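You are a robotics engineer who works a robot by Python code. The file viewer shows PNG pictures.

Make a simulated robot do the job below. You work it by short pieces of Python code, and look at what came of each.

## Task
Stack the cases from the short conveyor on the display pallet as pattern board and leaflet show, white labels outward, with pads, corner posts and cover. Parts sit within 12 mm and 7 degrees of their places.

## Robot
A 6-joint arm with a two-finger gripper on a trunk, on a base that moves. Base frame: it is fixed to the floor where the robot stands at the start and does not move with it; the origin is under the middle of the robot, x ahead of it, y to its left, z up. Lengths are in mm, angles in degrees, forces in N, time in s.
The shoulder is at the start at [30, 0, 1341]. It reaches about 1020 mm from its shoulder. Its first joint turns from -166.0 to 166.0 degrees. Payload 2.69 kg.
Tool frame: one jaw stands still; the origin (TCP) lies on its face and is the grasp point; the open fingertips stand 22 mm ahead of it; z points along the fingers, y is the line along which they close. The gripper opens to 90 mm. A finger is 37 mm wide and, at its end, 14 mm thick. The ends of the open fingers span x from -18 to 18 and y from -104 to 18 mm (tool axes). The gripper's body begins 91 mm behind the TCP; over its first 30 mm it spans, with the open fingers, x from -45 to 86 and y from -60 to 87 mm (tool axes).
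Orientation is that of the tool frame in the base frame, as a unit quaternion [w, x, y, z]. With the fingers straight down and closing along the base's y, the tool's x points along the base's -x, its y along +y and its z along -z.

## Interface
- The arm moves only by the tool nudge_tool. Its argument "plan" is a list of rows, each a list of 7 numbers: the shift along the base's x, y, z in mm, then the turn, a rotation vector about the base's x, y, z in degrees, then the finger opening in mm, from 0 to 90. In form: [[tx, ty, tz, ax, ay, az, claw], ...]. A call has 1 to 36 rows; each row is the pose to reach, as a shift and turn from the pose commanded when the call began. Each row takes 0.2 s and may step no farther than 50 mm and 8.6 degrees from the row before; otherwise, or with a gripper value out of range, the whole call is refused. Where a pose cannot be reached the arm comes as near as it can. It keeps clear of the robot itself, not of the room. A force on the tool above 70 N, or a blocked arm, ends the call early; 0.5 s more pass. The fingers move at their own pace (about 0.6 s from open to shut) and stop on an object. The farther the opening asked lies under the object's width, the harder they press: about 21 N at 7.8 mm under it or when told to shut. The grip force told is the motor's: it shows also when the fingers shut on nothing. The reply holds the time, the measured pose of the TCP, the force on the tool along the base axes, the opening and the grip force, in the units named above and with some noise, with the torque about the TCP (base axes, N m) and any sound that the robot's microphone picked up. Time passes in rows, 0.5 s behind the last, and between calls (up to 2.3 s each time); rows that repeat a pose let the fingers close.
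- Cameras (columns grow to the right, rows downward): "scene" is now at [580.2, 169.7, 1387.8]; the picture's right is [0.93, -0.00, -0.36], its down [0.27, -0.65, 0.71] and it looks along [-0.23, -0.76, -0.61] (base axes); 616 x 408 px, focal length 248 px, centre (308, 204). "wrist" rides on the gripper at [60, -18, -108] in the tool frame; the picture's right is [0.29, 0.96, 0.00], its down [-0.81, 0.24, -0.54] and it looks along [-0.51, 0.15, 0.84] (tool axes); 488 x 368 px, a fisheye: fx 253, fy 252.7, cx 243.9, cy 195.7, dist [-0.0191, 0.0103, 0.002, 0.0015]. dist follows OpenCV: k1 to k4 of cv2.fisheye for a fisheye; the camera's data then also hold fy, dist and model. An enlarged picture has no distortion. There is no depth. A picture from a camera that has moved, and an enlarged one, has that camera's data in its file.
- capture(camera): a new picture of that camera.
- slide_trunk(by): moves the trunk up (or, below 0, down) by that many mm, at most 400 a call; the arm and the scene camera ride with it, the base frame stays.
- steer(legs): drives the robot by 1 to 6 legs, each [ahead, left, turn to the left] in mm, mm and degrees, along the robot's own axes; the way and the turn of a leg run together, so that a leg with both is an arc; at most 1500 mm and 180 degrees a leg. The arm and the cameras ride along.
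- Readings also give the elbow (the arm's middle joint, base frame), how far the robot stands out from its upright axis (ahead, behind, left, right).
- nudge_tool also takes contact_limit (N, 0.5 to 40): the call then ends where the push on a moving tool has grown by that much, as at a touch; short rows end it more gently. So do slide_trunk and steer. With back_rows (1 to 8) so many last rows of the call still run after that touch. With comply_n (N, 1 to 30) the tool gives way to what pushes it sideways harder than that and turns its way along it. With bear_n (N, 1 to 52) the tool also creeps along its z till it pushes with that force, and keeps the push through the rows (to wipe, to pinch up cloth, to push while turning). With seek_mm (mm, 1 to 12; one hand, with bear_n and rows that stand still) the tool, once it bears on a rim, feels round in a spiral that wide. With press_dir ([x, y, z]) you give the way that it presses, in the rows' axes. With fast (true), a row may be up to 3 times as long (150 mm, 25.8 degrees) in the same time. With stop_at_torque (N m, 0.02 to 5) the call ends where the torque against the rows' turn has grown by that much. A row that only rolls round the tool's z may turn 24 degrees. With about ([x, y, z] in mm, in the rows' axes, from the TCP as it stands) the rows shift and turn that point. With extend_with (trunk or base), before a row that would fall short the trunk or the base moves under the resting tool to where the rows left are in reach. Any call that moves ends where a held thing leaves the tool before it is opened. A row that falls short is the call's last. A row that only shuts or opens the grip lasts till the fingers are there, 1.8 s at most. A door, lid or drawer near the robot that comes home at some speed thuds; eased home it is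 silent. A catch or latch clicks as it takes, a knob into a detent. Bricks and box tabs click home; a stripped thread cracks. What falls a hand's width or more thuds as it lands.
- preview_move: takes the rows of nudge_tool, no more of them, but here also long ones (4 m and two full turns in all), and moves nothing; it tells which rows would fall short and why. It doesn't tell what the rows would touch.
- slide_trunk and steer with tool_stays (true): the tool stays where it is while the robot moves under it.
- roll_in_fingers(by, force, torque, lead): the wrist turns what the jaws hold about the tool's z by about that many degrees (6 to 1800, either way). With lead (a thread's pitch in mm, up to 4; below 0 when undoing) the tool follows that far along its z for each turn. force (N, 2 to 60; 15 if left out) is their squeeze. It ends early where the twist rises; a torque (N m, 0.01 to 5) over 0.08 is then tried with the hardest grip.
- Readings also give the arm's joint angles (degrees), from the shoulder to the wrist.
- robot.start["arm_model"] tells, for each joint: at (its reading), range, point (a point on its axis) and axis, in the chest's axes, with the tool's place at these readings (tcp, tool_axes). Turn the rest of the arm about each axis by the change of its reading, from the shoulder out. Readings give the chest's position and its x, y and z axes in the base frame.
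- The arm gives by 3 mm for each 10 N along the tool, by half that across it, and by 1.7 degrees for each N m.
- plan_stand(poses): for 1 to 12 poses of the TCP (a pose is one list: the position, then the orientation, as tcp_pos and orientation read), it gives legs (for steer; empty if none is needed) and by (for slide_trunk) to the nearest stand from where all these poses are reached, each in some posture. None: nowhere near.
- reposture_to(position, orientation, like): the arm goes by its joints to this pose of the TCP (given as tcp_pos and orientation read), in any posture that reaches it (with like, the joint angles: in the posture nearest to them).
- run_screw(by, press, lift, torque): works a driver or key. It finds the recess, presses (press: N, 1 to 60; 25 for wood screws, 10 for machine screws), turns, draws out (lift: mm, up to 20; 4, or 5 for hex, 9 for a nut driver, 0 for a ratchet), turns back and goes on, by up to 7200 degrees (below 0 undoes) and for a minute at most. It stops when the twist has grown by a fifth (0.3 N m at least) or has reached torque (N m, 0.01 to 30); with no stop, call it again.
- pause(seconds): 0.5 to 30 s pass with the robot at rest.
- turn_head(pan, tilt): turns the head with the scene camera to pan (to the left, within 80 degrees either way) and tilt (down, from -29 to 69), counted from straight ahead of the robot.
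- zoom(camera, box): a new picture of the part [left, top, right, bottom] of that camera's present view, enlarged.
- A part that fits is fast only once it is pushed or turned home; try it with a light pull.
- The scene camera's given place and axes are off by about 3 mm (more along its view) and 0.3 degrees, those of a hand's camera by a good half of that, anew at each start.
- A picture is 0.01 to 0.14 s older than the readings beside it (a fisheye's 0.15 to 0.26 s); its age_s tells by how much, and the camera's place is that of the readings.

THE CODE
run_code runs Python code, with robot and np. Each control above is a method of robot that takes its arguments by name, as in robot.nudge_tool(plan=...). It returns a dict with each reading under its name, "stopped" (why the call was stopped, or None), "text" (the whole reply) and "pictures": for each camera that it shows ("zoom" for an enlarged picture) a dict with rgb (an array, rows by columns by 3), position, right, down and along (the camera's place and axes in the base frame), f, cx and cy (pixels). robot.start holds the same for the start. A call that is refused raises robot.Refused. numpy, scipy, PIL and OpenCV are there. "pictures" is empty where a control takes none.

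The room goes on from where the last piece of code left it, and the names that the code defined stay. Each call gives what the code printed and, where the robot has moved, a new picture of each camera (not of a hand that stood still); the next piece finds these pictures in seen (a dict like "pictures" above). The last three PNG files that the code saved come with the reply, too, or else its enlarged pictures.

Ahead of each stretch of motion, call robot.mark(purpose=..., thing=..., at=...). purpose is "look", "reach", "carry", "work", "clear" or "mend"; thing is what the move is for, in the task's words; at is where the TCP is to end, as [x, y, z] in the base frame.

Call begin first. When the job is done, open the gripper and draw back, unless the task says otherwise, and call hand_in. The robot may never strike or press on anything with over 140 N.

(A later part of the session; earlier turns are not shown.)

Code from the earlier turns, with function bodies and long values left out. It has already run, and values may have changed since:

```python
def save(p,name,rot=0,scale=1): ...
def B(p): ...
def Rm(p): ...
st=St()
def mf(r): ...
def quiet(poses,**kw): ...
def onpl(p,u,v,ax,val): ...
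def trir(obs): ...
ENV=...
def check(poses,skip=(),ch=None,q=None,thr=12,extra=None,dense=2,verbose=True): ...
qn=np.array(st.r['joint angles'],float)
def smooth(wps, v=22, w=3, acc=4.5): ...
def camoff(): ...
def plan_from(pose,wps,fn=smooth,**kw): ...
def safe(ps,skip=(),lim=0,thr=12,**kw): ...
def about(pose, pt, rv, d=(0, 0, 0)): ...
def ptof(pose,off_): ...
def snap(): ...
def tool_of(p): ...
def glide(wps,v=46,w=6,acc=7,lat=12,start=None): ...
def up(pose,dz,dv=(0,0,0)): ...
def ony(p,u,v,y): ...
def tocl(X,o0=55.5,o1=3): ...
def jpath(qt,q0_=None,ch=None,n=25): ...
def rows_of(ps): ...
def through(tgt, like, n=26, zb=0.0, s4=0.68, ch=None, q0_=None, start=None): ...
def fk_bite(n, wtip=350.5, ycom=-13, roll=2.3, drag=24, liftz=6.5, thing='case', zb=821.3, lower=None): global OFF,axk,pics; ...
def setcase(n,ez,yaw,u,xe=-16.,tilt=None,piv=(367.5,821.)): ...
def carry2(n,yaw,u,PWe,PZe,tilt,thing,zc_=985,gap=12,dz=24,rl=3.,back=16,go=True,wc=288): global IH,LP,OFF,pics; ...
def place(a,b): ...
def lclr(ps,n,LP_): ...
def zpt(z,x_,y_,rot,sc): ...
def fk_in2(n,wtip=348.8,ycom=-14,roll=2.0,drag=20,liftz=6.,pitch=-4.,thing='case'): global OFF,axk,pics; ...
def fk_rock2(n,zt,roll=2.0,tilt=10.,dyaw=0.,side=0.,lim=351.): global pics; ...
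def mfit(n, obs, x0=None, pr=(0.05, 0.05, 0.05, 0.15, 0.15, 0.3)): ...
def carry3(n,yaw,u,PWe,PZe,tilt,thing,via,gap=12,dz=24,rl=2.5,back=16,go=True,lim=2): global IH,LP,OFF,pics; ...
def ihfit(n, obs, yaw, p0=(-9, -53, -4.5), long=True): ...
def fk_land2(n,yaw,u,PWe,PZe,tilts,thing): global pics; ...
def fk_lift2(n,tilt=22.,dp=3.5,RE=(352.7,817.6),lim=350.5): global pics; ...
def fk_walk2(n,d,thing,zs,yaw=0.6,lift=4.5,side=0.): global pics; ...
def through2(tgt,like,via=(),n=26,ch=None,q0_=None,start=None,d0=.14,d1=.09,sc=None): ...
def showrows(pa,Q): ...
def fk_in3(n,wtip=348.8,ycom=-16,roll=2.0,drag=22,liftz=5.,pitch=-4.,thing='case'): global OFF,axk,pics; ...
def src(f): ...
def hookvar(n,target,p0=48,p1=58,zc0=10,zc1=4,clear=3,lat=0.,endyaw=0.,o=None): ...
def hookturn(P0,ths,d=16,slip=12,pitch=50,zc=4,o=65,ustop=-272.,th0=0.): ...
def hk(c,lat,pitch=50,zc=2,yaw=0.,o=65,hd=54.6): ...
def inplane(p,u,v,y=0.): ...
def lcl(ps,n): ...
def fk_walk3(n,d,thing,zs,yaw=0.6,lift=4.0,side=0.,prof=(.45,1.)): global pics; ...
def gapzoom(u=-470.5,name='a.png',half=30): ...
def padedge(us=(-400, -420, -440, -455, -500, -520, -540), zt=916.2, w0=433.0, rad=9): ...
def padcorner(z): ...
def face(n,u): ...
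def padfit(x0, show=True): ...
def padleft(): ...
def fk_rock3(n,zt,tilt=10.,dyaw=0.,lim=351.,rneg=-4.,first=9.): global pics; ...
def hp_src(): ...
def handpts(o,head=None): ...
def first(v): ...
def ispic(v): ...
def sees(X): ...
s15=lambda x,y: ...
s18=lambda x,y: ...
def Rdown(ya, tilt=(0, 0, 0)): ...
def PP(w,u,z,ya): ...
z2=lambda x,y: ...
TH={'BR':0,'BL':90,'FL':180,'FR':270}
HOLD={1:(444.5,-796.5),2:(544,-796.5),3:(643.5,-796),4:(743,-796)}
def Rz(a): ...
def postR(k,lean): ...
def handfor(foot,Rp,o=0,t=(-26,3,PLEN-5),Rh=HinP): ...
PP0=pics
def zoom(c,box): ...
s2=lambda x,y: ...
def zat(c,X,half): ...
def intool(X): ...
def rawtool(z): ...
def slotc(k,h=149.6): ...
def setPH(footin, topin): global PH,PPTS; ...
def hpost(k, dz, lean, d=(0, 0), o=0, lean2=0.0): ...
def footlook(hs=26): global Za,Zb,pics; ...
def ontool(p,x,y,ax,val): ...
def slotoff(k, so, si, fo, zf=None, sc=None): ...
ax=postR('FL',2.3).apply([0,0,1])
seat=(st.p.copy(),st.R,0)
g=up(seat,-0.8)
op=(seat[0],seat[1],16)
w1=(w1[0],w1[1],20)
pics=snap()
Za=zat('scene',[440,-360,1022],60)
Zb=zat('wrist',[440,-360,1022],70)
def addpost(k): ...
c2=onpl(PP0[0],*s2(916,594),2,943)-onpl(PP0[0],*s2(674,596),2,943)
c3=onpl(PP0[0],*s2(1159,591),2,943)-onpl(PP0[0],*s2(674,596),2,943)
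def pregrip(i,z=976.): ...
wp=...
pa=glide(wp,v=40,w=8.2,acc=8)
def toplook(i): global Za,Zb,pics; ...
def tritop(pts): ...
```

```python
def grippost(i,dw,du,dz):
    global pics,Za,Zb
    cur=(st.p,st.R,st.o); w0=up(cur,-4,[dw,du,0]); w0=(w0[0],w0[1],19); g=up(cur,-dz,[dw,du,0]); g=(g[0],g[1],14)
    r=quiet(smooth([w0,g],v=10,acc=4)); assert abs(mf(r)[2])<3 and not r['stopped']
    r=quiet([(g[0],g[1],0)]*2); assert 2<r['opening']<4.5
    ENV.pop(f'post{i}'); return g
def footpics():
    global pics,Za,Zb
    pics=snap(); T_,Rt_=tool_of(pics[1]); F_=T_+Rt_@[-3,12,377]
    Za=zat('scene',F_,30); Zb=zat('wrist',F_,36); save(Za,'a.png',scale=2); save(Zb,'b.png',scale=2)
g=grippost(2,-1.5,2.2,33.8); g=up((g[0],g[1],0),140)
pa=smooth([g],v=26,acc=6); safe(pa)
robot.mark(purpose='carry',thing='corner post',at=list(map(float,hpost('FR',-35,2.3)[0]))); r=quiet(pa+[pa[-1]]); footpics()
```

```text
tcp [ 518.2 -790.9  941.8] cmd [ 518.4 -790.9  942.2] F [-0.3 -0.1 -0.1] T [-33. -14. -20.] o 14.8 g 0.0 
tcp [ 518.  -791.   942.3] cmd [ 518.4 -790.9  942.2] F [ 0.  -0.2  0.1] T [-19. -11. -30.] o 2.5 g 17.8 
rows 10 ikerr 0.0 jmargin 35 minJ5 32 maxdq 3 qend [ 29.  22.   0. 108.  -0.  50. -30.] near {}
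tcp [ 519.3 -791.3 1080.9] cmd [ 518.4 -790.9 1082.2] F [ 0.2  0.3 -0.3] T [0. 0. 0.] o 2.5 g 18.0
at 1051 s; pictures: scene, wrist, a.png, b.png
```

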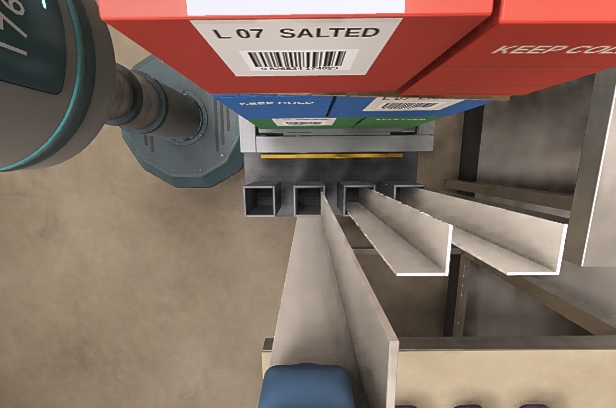

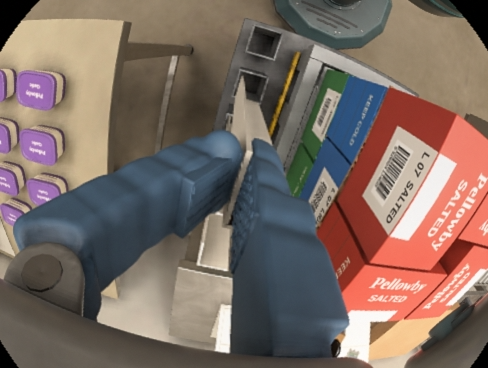

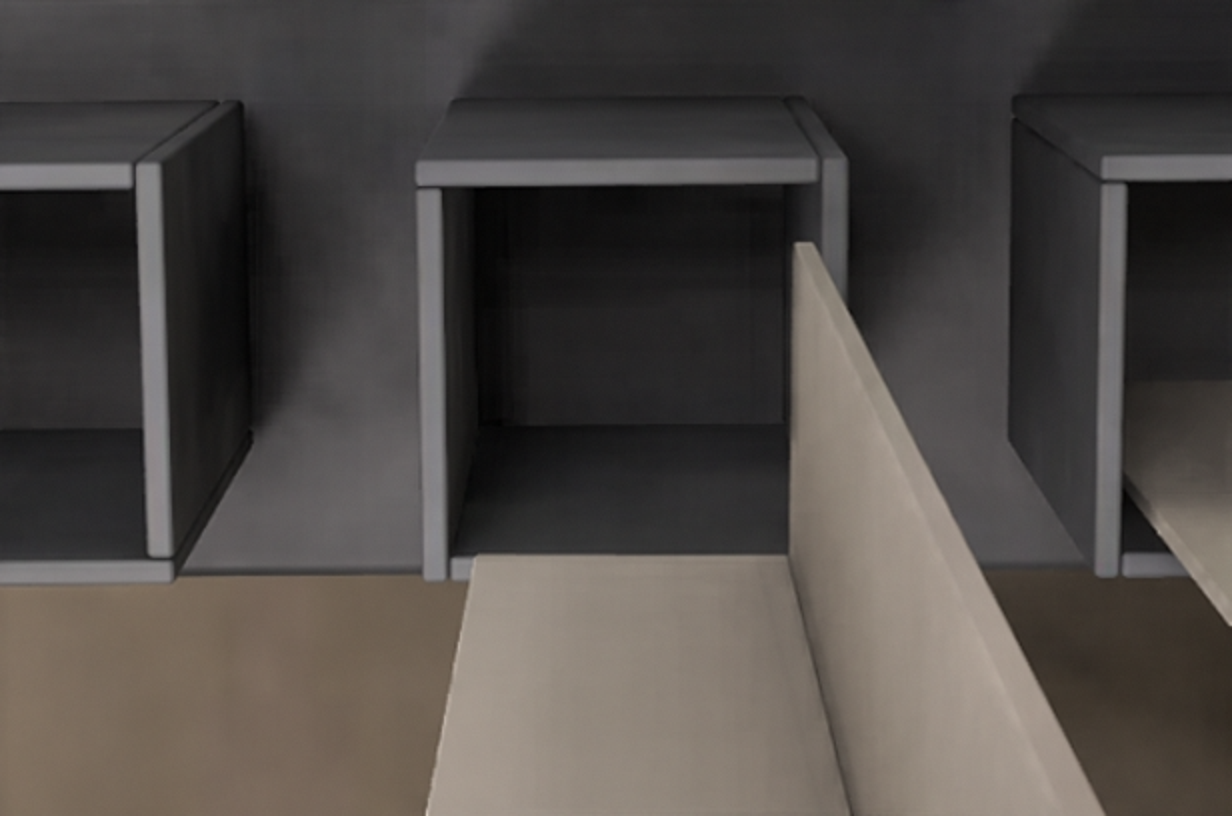

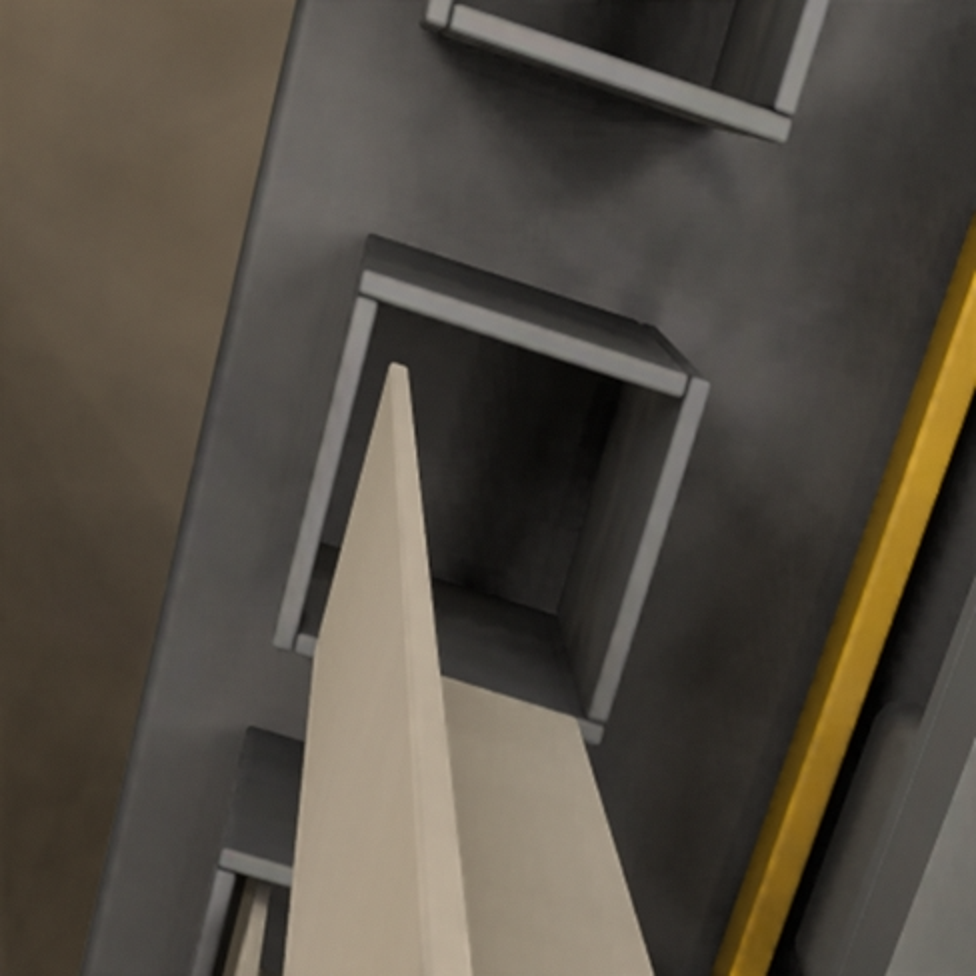

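```python
def footset(a1,b1,a2,b2,ztop=-2.,xtop=-23.):
    o_=tritop([('B end inner',a1,b1),('A end inner',a2,b2)]); zf=379+ztop
    # wrist rays at the known length
    p1=ontool(Zb,*s2(*b1),2,zf); p2=ontool(Zb,*s2(*b2),2,zf); fi=(p1+[-42.6,0,0]+p2+[0,-42.6,0])/2; print('foot inner corner',fi); setPH(fi,[xtop,0,ztop])
footset((475,555),(408,366),(795,243),(577,716),xtop=-22.7)
def dk(k,room): return Rz(TH[k]+.6).inv().apply([*room,0])[:2]
e=dk('FR',(-3,1.5))
wp=[(B([470,-765,1082]),Rdown(68),0),(B([415,-705,1082]),Rdown(32),0),hpost('FR',24,2.0,e+(24,-18)),hpost('FR',16,2.3,e+(7,-6)),hpost('FR',9,2.3,e+(0.5,-0.5))]
pa=glide(wp,v=30,w=7.5,acc=6); print([Rm(x[0]).round() for x in wp]); c_=check(pa,extra=PPTS,thr=25)
```

```text
B end inner [ 501.3 -796.3  701.8] [ 17.1  -7.6 379.5] [array([-2.1, -1.1]), array([-1.4,  1.7])]
A end inner [ 544.2 -753.7  700.6] [-25.6  35.1 380.9] [array([-2.9, -1.4]), array([-1.8,  2.1])]
foot inner corner [-24.4  -7.5 377. ]
[array([ 470., -765., 1082.]), array([ 415., -705., 1082.]), array([ 395., -649., 1077.]), array([ 404., -631., 1069.]), array([ 410., -625., 1062.])]
rows 20 ikerr 0.0 jmargin 8 minJ5 34 maxdq 8 qend [ 15.   4.   0. 139.   2.  34.  73.] near {'pallet': (7.0, 'load', 19), 'pad1': (14.2, 'load', 19), 'pad2': (13.0, 'load', 19), 'B2': (7.6, 'load', 19), 'G4': (7.2, 'load', 19), 'R3': (10.3, 'load', 19)}
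at 1051 s; pictures: none, as the robot has not moved
```

```python
r=quiet(pa+[pa[-1]]); print(qn); footlook(20)
```

```text
tcp [ 410.5 -622.  1061.8] cmd [ 409.9 -624.9 1062. ] F [-1.  -0.4 -0.6] T [-11.  19.   0.] o 2.5 g 18.0 
[ 14.8   3.3   0.  139.2   2.6  34.4  71.5]
foot corner by model [ 421.8 -649.   684.7] camoff [-0.1 -0.   0.2]
at 1056 s; pictures: scene, wrist, b.png
```

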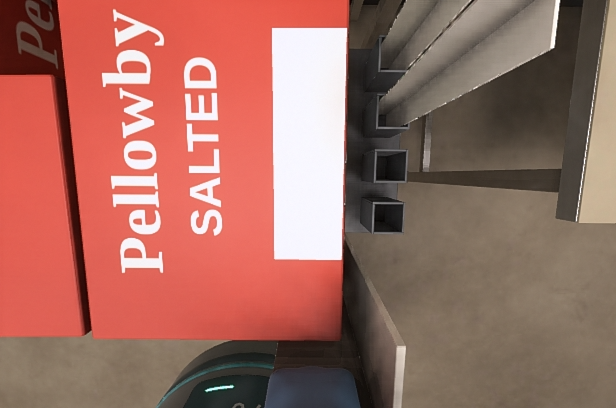

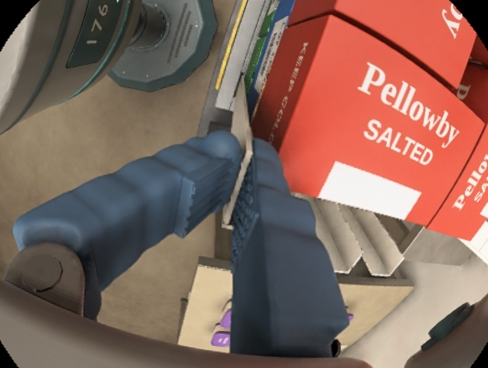

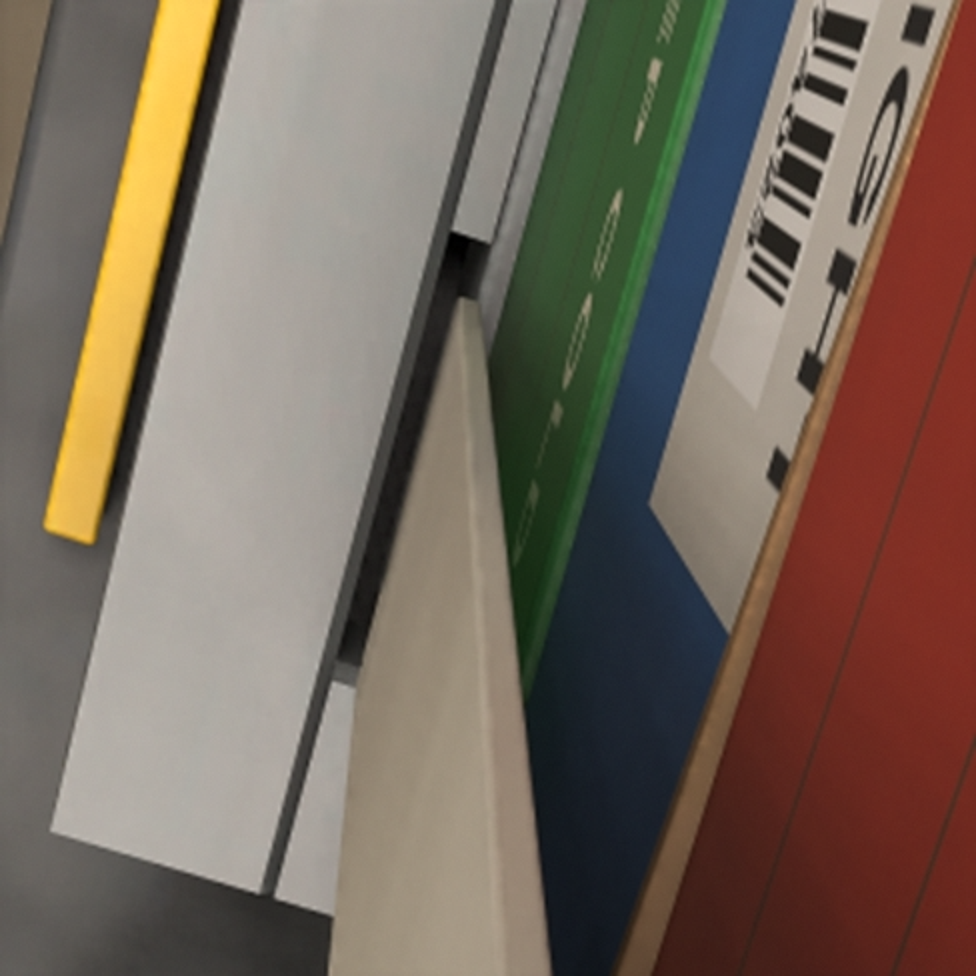

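```python
need=slotoff('FR',(451,231),(490,244),(459,296),sc=(337,659))
f1=onpl(Zb,*s2(459,296),2,685); f2=onpl(Zb,*s2(372,610),2,685); v=Rz(TH['FR']+.6).inv().apply(f2-f1); print('foot dir',np.degrees(np.arctan2(v[1],v[0])))
for xy in [(200,339.5),(343,300)]: X=onpl(pics[0],*xy,2,1033.3); print(X,intool(X))
```

```text
slot [ 419.2 -598.6  676. ] [ 424.1 -598.5  676. ] foot [ 421.5 -604.2  684.9] need (post axes) [-2.6 -1.3] room [-1.4  2.5  0. ]
slot length 50.0 slot dir -0.0
foot dir -0.4415406689508878
[ 429.4 -574.6 1033.3] [49.7 18.3 30.1]
[ 448.9 -636.6 1033.3] [-12.5  37.   30.6]
at 1056 s; pictures: none, as the robot has not moved
```

```python
def insert(k,sh,yaw=0.,dz0=9.,lean=2.3):
    cur=(st.p,st.R,st.o); ax=postR(k,lean).apply([0,0,1])
    w1=about(cur,ptof(cur,[0,0,0]),[0,0,yaw],[sh[0],sh[1],-2]); w2=up(w1,-(dz0-2)); w3=up(w2,0,-ax*36)
    pa=smooth([w1],v=2,acc=2); pa=pa+plan_from(w1,[w2,w3],v=4,acc=3); r=quiet(pa,contact_limit=5); return r,ax
r,ax=insert('FR',(-2.0,2.2),0.4); footlook(20)
```

```text
tcp [ 409.5 -620.5 1020.8] cmd [ 409.5 -620.5 1020.8] F [ 0.4 -0.3  0.5] T [-11.  19.   0.] o 2.5 g 18.4 stopped in row 16: the force on the tool changed by as much as was ask
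foot corner by model [ 420.9 -646.7  645.1] camoff [ 0.6  1.7 -1.4]
at 1060 s; pictures: scene, wrist, b.png
```

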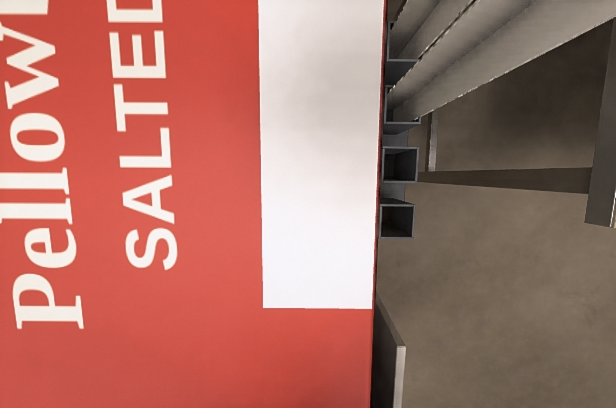

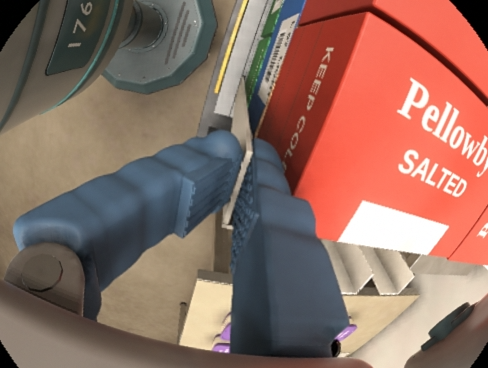

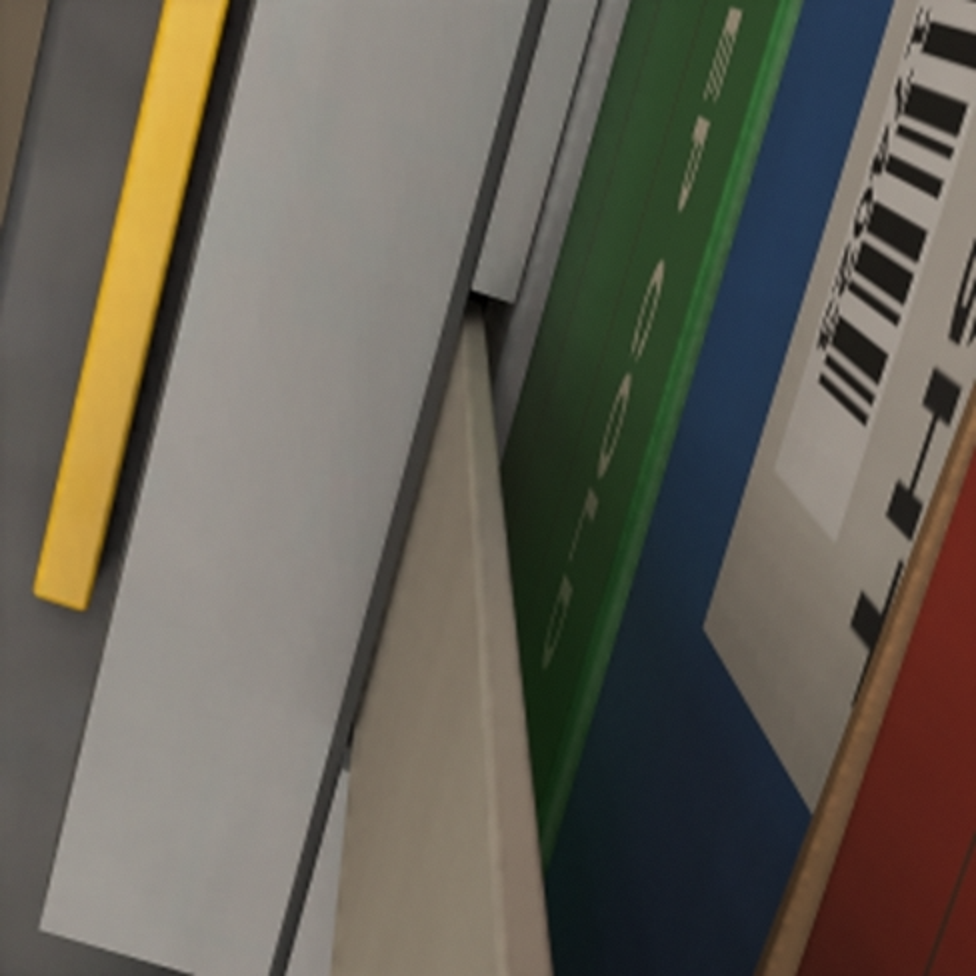

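```python
def letgo(ax):
    seat=(st.p.copy(),st.R,0); op=(seat[0],seat[1],16); w1=up(op,0,ax*44); w1=(w1[0],w1[1],20); return op,w1
op,w1=letgo(ax); addpost('FR')
wp=[w1,(B([430,-640,1092]),Rdown(8),20),(B([530,-725,1092]),Rdown(55),20),(B([610,-783,1055]),Rdown(88),20),pregrip(3,1010),pregrip(3)]
wp=[x if i<4 else up(x,0,[-0.8,1.2,0]) for i,x in enumerate(wp)]
pb=plan_from(op,wp,fn=glide,v=40,w=8,acc=6); c_=check([op]+pb,skip=('post3',),thr=20)
print([Rm(x[0]).round().tolist() for x in pb[:8]])
assert set(c_['near'])<= {'R3','PFRa','PFRb'} and all(v[2]<5 for v in c_['near'].values())
robot.mark(purpose='clear',thing='corner post',at=list(map(float,w1[0]))); r=quiet([op,op])
robot.mark(purpose='reach',thing='corner post',at=list(map(float,pregrip(3,941)[0]))); r=quiet(pb); toplook(3)
```

```text
rows 27 ikerr 0.0 jmargin 6 minJ5 27 maxdq 9 qend [ 24.  42.   0.  93.  -0.  45. -25.] near {'PFRa': (-1.0, 'fix', 0), 'PFRb': (10.2, 'fix', 0), 'R3': (5.1, 'fix', 0)}
[[409.0, -620.0, 1024.0], [409.0, -620.0, 1032.0], [408.0, -620.0, 1046.0], [408.0, -621.0, 1064.0], [412.0, -625.0, 1077.0], [423.0, -634.0, 1089.0], [433.0, -643.0, 1092.0], [444.0, -652.0, 1092.0]]
tcp [ 409.5 -620.9 1020.7] cmd [ 409.5 -620.5 1020.8] F [-0.2 -0.  -0.1] T [ 26. -52.  10.] o 16.1 g 0.0 
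tcp [ 617.1 -793.7  977. ] cmd [ 618.4 -790.5  976. ] F [-0.5  0.2  0.5] T [-11.  19.   0.] o 19.8 g 0.1 
camoff [-0.8  1.5 -1.2]
at 1066 s; pictures: scene, wrist, a.png, b.png
```

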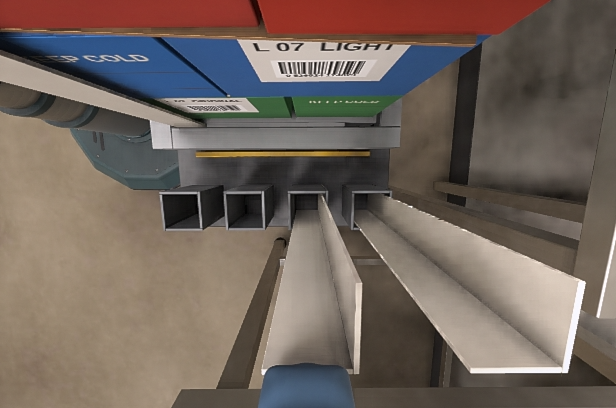

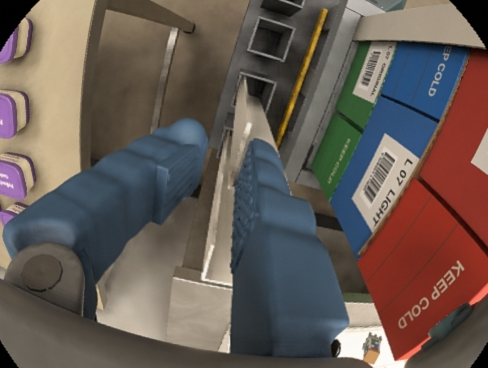

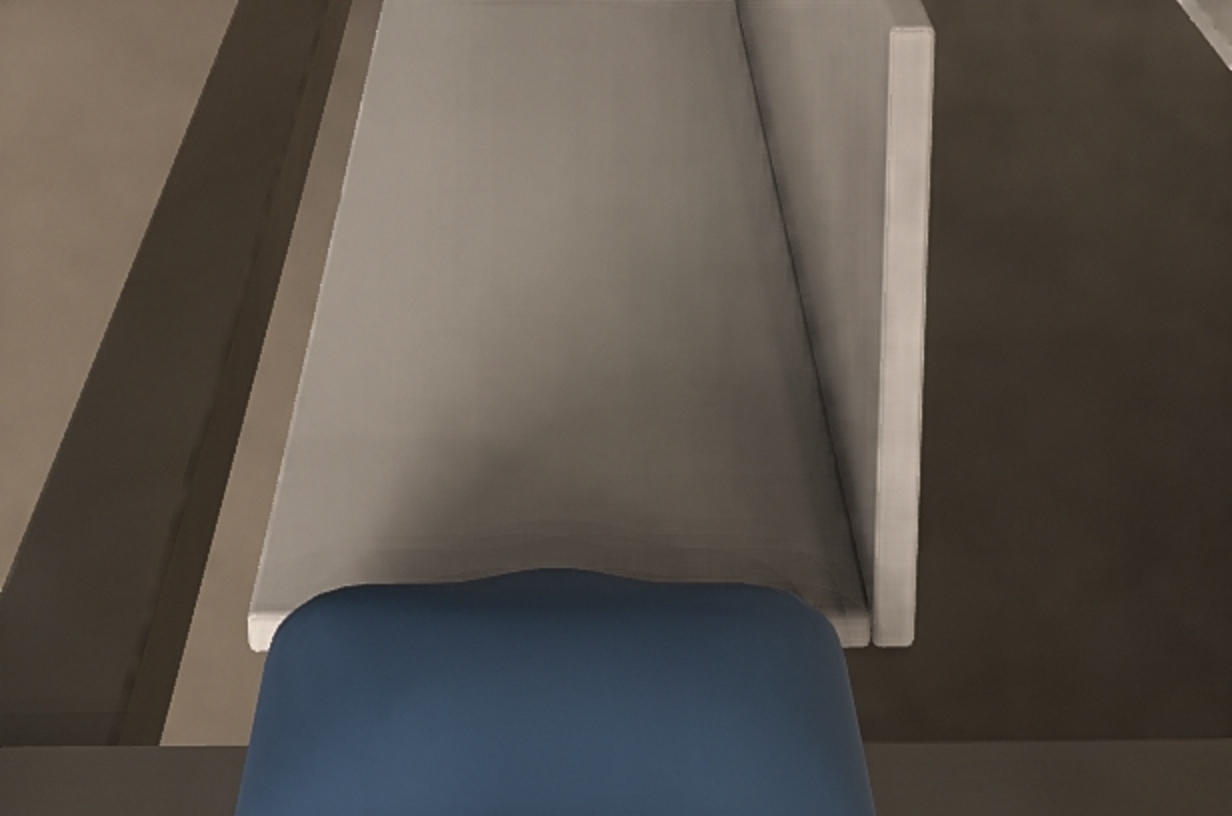

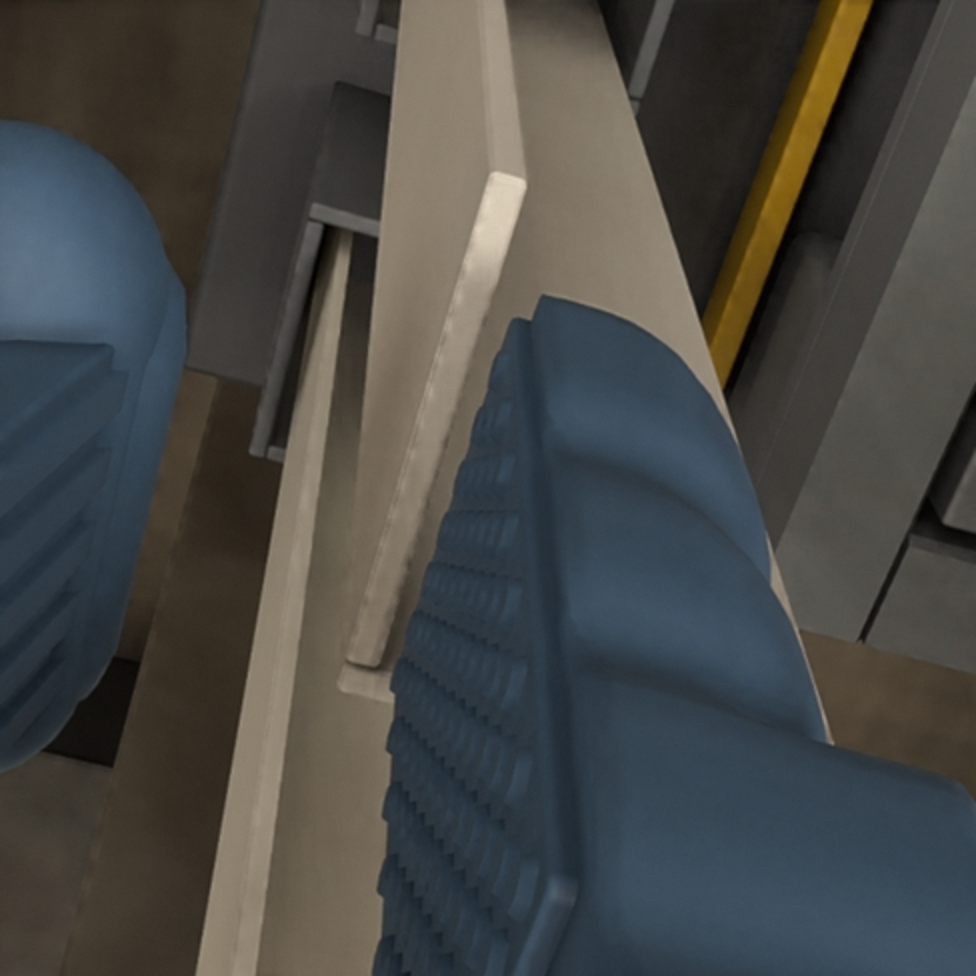

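```python
o_=tritop([('B end outer',(248,652),(490,170)),('B end inner',(249,613),(528,179)),('corner outer',(914,646),(336,689))])
Zs_=zat('scene',[690,-645,800],60); save(Zs_,'c.png',scale=2)
```

```text
B end outer [ 597.  -796.6  943.5] [22.1 -4.8 33.7] [array([-9.1, -5.3]), array([-6.4,  8. ])]
B end inner [ 597.  -793.8  943.2] [22.1 -2.  34. ] [array([-9.7, -5.6]), array([-6.9,  8.5])]
corner outer [ 643.  -795.9  943.4] [-23.8  -4.1  33.8] [array([-11.5,  -7.9]), array([-5.1,  8.9])]
at 1066 s; pictures: c.png
```

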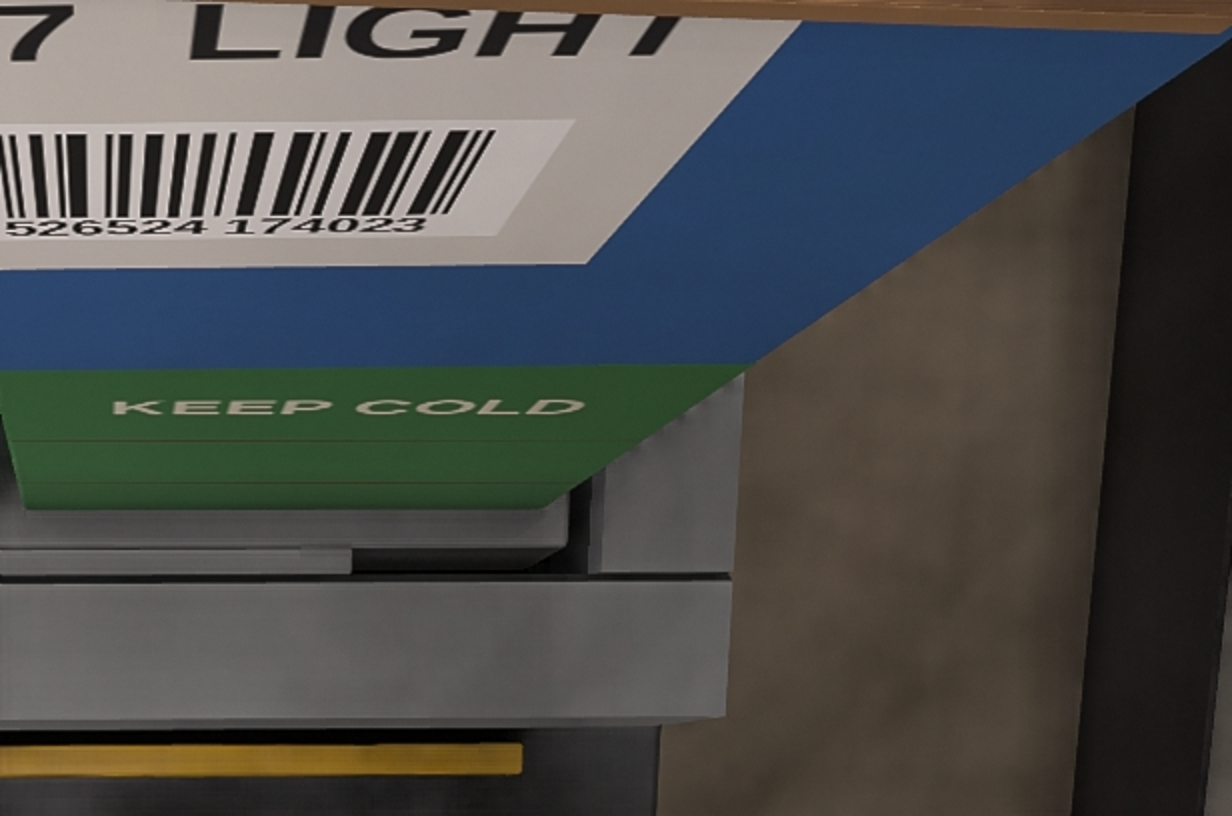

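```python
print('BR deck corner',onpl(Zs_,*s2(567,547),2,676),'model',slotc('BR',145.5),'green',onpl(Zs_,*s2(543,509),2,676),'pad2 corner',onpl(Zs_,*s2(1220,33),2,913.3))
g=grippost(3,-2.0,0.6,35.6); g=up((g[0],g[1],0),140)
pa=smooth([g],v=26,acc=6); safe(pa)
robot.mark(purpose='carry',thing='corner post',at=list(map(float,hpost('BR',-35,2.3)[0]))); r=quiet(pa+[pa[-1]]); footpics()
```

```text
BR deck corner [ 718.3 -644.8  676. ] model [ 720.8 -644.3  676. ] green [ 712.9 -637.2  676. ] pad2 corner [ 699.5 -643.3  913.3]
tcp [ 615.8 -791.8  941.1] cmd [ 616.4 -789.9  940.4] F [ 0.6  0.6 -0.9] T [-20.  25.  20.] o 13.9 g 0.0 
tcp [ 615.7 -791.7  940.7] cmd [ 616.4 -789.9  940.4] F [-0.2  0.1  0.1] T [-5. -8. 20.] o 2.7 g 18.4 
rows 10 ikerr 0.0 jmargin 53 minJ5 41 maxdq 3 qend [ 24.  33.   0.  90.  -0.  57. -25.] near {}
tcp [ 616.8 -791.2 1078.8] cmd [ 616.4 -789.9 1080.4] F [-0.1  1.  -0.6] T [-39.  13.  10.] o 2.7 g 18.0
at 1071 s; pictures: scene, wrist, a.png, b.png
```

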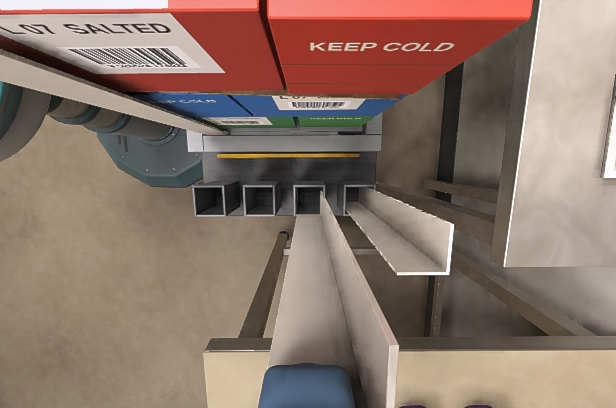

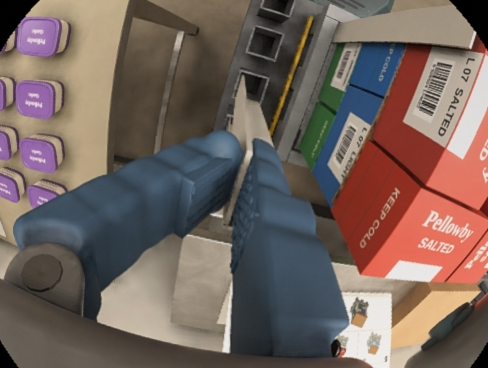

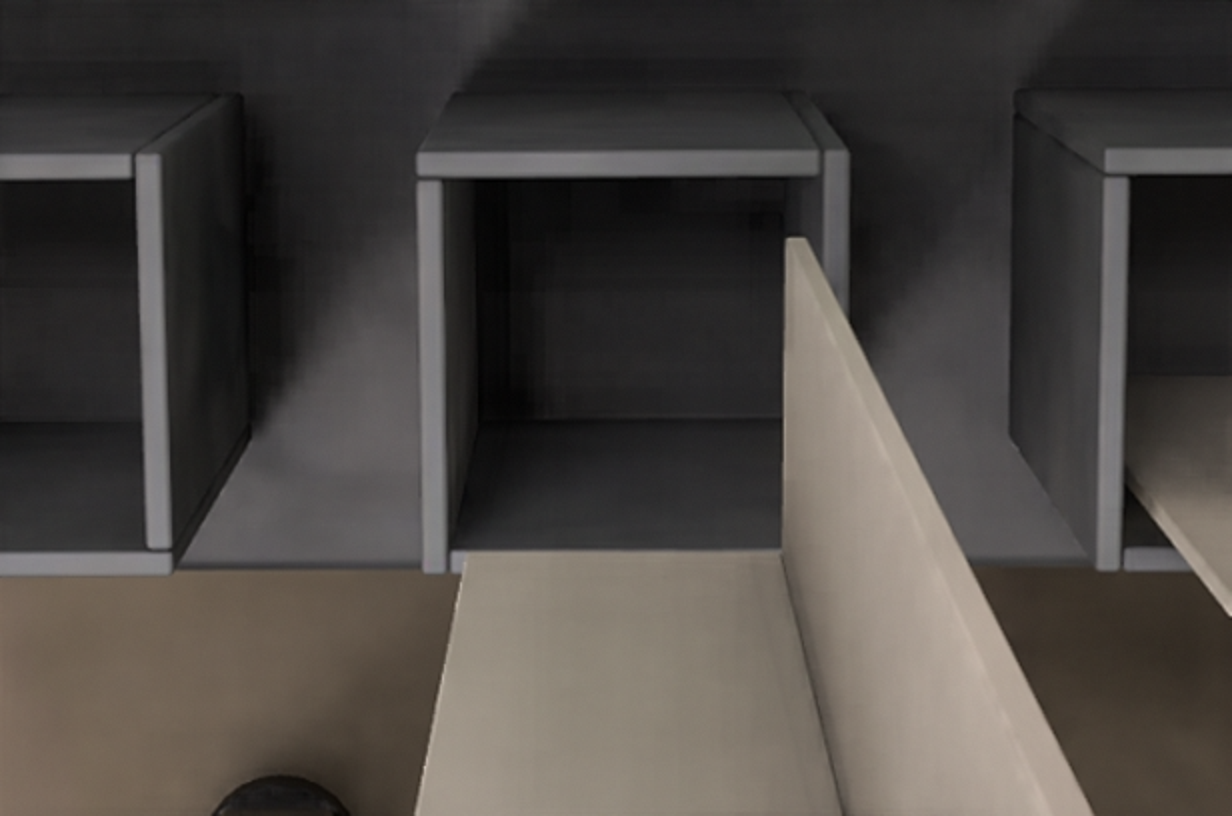

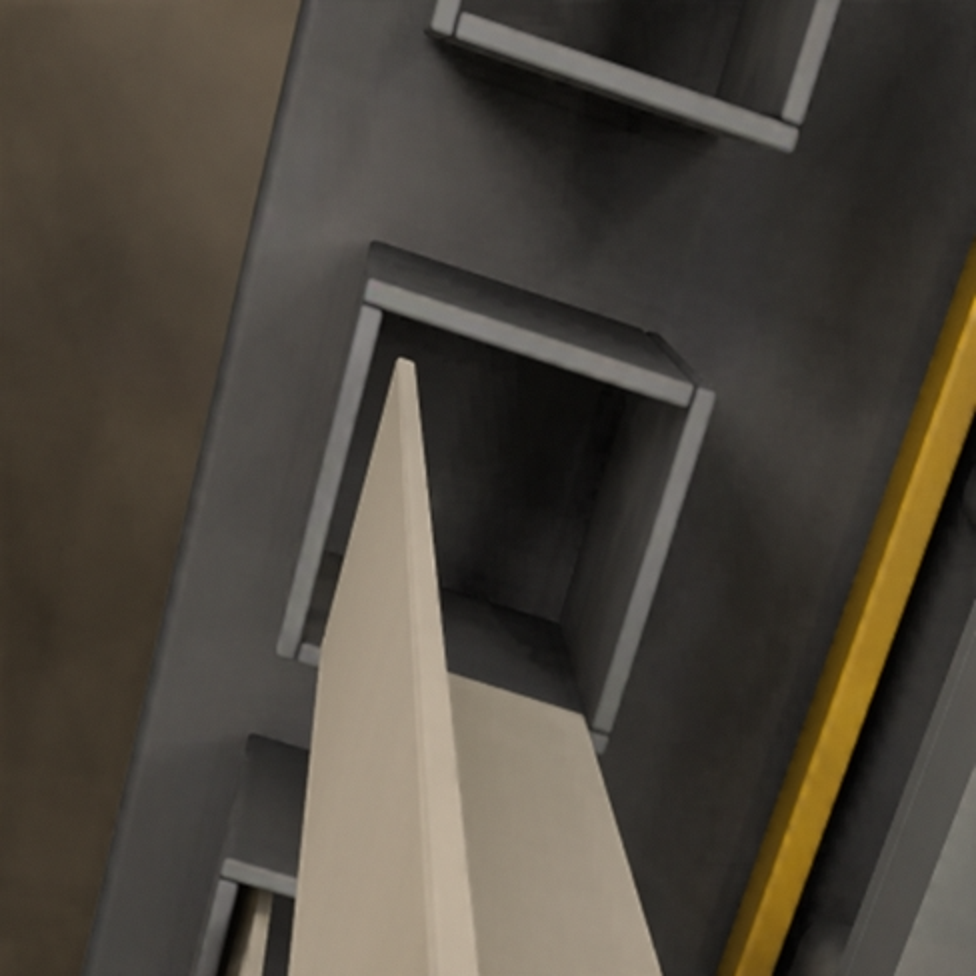

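```python
footset((466,552),(414,361),(786,238),(583,714),xtop=-22.5)
ENV['post4']=(np.array([HOLD[4][0]-23,HOLD[4][1]+23,753,0,0,0]),np.array([46,46,380.]))
e=np.array([-1.5,-1.5])
wp=[(B([630,-745,1081]),Rdown(90),0),(B([672,-715,1080]),Rdown(90),0),hpost('BR',24,2.0,e+(16,-32)),hpost('BR',16,2.3,e+(8,-8)),hpost('BR',9,2.3,e+(0.5,-0.5))]
pa=glide(wp,v=26,w=7.5,acc=6,lat=8); print([Rm(x[0]).round() for x in wp]); safe(pa,extra=PPTS,thr=25,lim=3)
r=quiet(pa+[pa[-1]]); footlook(20)
```

```text
B end inner [ 597.8 -796.3  700.6] [ 18.1  -7.1 379.8] [array([-3.5, -1.8]), array([-2.3,  2.7])]
A end inner [ 640.7 -753.4  699.8] [-24.8  35.8 380.8] [array([-3.6, -1.8]), array([-2.2,  2.5])]
foot inner corner [-23.2  -6.7 377. ]
[array([ 630., -745., 1081.]), array([ 672., -715., 1080.]), array([ 714., -692., 1077.]), array([ 706., -670., 1069.]), array([ 699., -663., 1062.])]
rows 14 ikerr 0.0 jmargin 51 minJ5 56 maxdq 4 qend [ 12.  40.   0.  81.   4.  60. -15.] near {'pallet': (7.0, 'load', 13), 'pad1': (8.9, 'load', 13), 'pad2': (15.3, 'load', 13), 'post4': (22.3, 'load', 5), 'B1': (10.7, 'load', 13), 'G2': (8.2, 'load', 13), 'R2': (10.4, 'load', 13)}
tcp [ 698.8 -662.2 1061.1] cmd [ 698.6 -662.7 1061.9] F [-0.5 -0.8 -2.1] T [-0. 36. 10.] o 2.7 g 18.2 
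foot corner by model [ 724.3 -650.4  684.3] camoff [-0.9  1.1  0.7]
at 1074 s; pictures: scene, wrist, b.png
```

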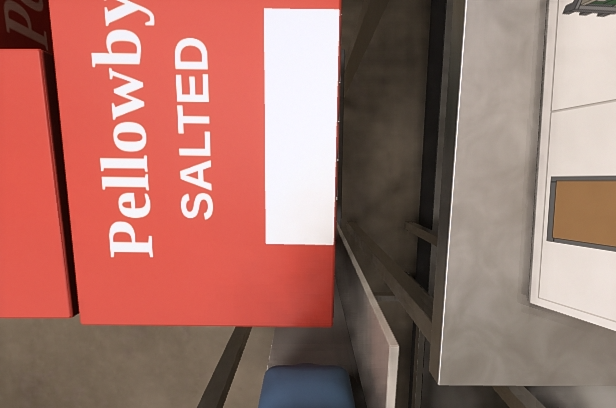

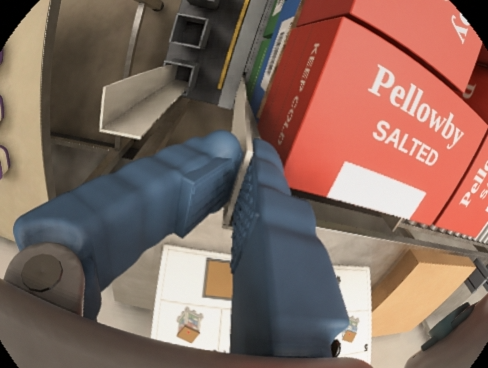

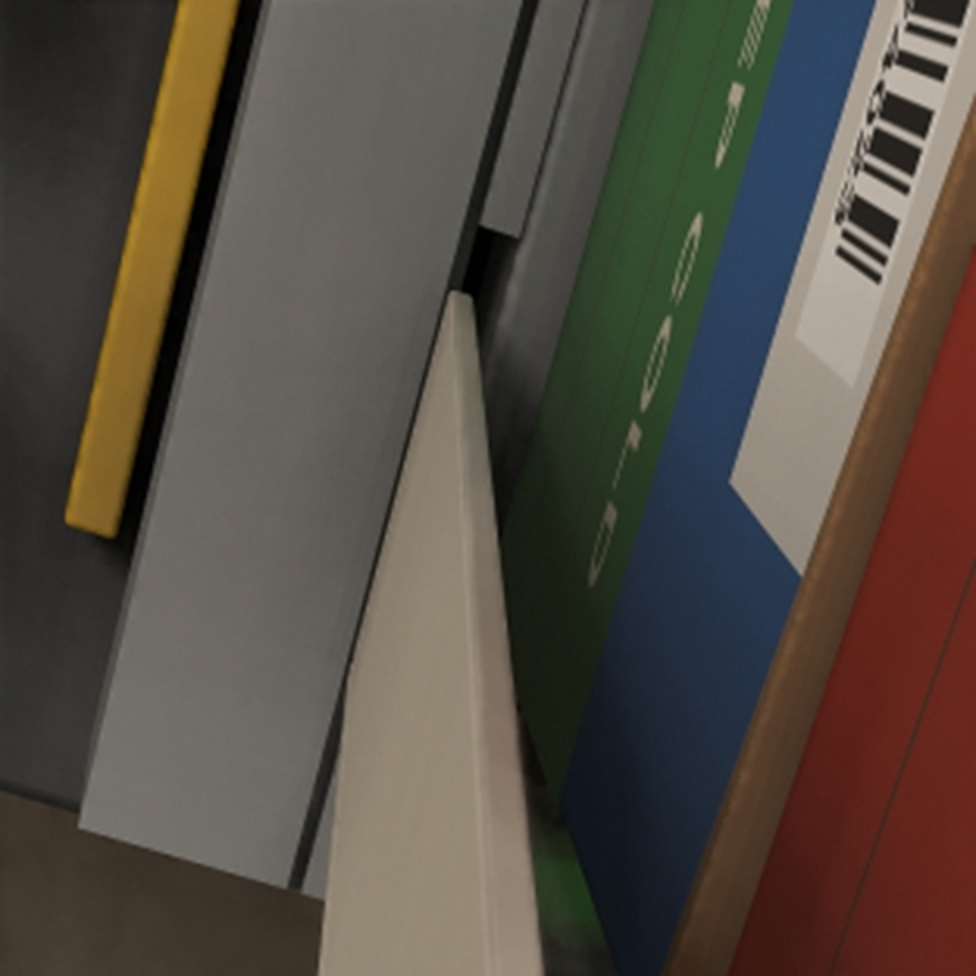

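```python
need=slotoff('BR',(480,227),(519,239),(450,289))
def fdir(k,a,b,c,d):
    Q=Rz(TH[k]+.6).inv(); v=Q.apply(onpl(Zb,*s2(*b),2,685)-onpl(Zb,*s2(*a),2,685)); w_=Q.apply(onpl(Zb,*s2(*d),2,678)-onpl(Zb,*s2(*c),2,678)); print('foot dir',np.degrees(np.arctan2(v[1],v[0])),'slot dir',np.degrees(np.arctan2(w_[1],w_[0])))
fdir('BR',(450,289),(353,665),(521,0),(288,888))
for xy in [(200,325),(333,300)]: X=onpl(pics[0],*xy,2,1033.3); print(X,intool(X))
```

```text
slot [ 673.2 -649.1  676. ] [ 673.1 -644.3  676. ] foot [ 679.9 -651.2  684.4] need (post axes) [-3.6  3.1] room [-3.6  3.1  0. ]
foot dir 0.5113362937191845 slot dir 0.21228099918810556
[ 652.9 -637.9 1033.3] [46.3 24.6 29.7]
[ 709.9 -625.8 1033.3] [-10.9  36.2  30.2]
at 1074 s; pictures: none, as the robot has not moved
```

```python
r,ax=insert('BR',(-3.2,2.6),-0.2); footlook(20)
```

```text
tcp [ 696.  -660.2 1021.2] cmd [ 696.  -660.2 1021.2] F [-0.2 -0.7  2.1] T [-28.  30.   0.] o 3.2 g 17.9 stopped in row 17: the force on the tool changed by as much as was ask
foot corner by model [ 720.7 -647.4  643.1] camoff [-0.3  1.1  1.2]
at 1078 s; pictures: scene, wrist, b.png
```

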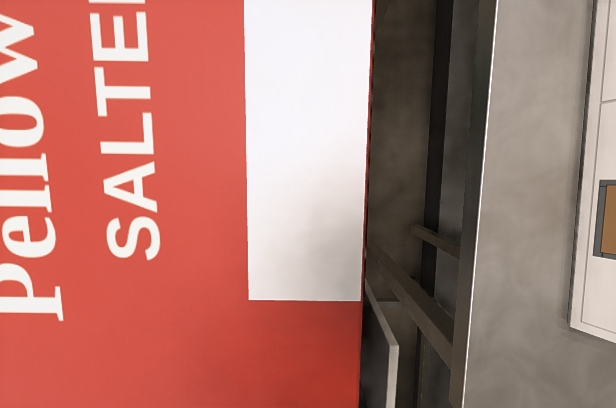

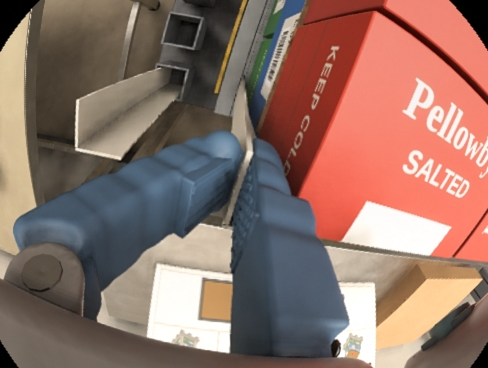

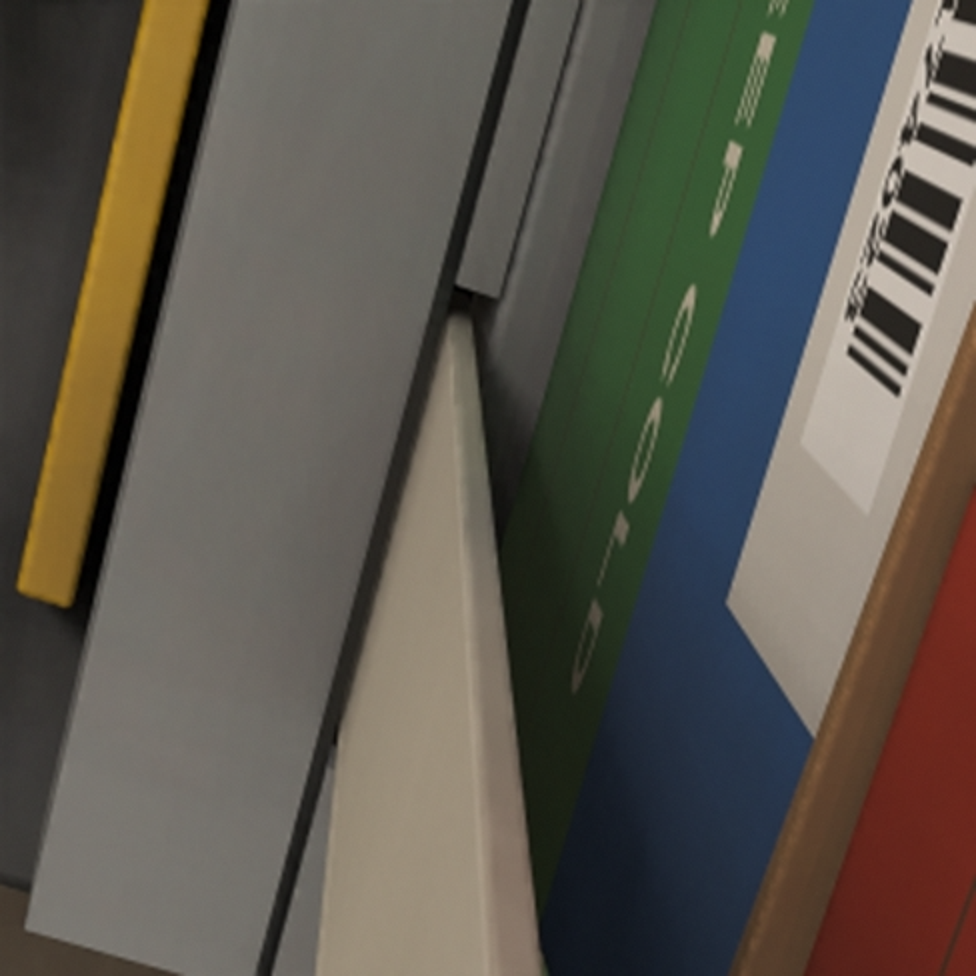

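```python
op,w1=letgo(ax); addpost('BR')
wp=[w1,(B([701,-690,1078]),Rdown(90),20),(B([713,-765,1050]),Rdown(90),20),pregrip(4,1005),pregrip(4)]
wp=[x if i<3 else up(x,0,[-2.0,1.0,0]) for i,x in enumerate(wp)]
pb=plan_from(op,wp,fn=glide,v=34,w=8,acc=6); c_=check([op]+pb,skip=('post4',),thr=20)
assert set(c_['near'])<= {'R2','PBRa','PBRb'} and all(v[2]<5 or v[0]>10 for v in c_['near'].values())
robot.mark(purpose='clear',thing='corner post',at=list(map(float,w1[0]))); r=quiet([op,op])
robot.mark(purpose='reach',thing='corner post',at=list(map(float,pregrip(4,941)[0]))); r=quiet(pb); toplook(4)
```

```text
rows 16 ikerr 0.0 jmargin 52 minJ5 56 maxdq 3 qend [ 21.  52.   0.  71.  -0.  57. -21.] near {'PBRa': (0.1, 'fix', 0), 'PBRb': (8.1, 'fix', 0), 'R2': (3.7, 'fix', 0)}
tcp [ 696.1 -659.8 1020.7] cmd [ 696.  -660.2 1021.2] F [-0.2  0.   0.7] T [11. 17. 10.] o 16.1 g 0.1 
tcp [ 715.8 -789.7  974.1] cmd [ 716.5 -789.3  976. ] F [-0.1  0.2  0.7] T [-17.  11. -10.] o 19.8 g 0.0 
camoff [ 0.1 -0.6  1.3]
at 1082 s; pictures: scene, wrist, a.png, b.png
```

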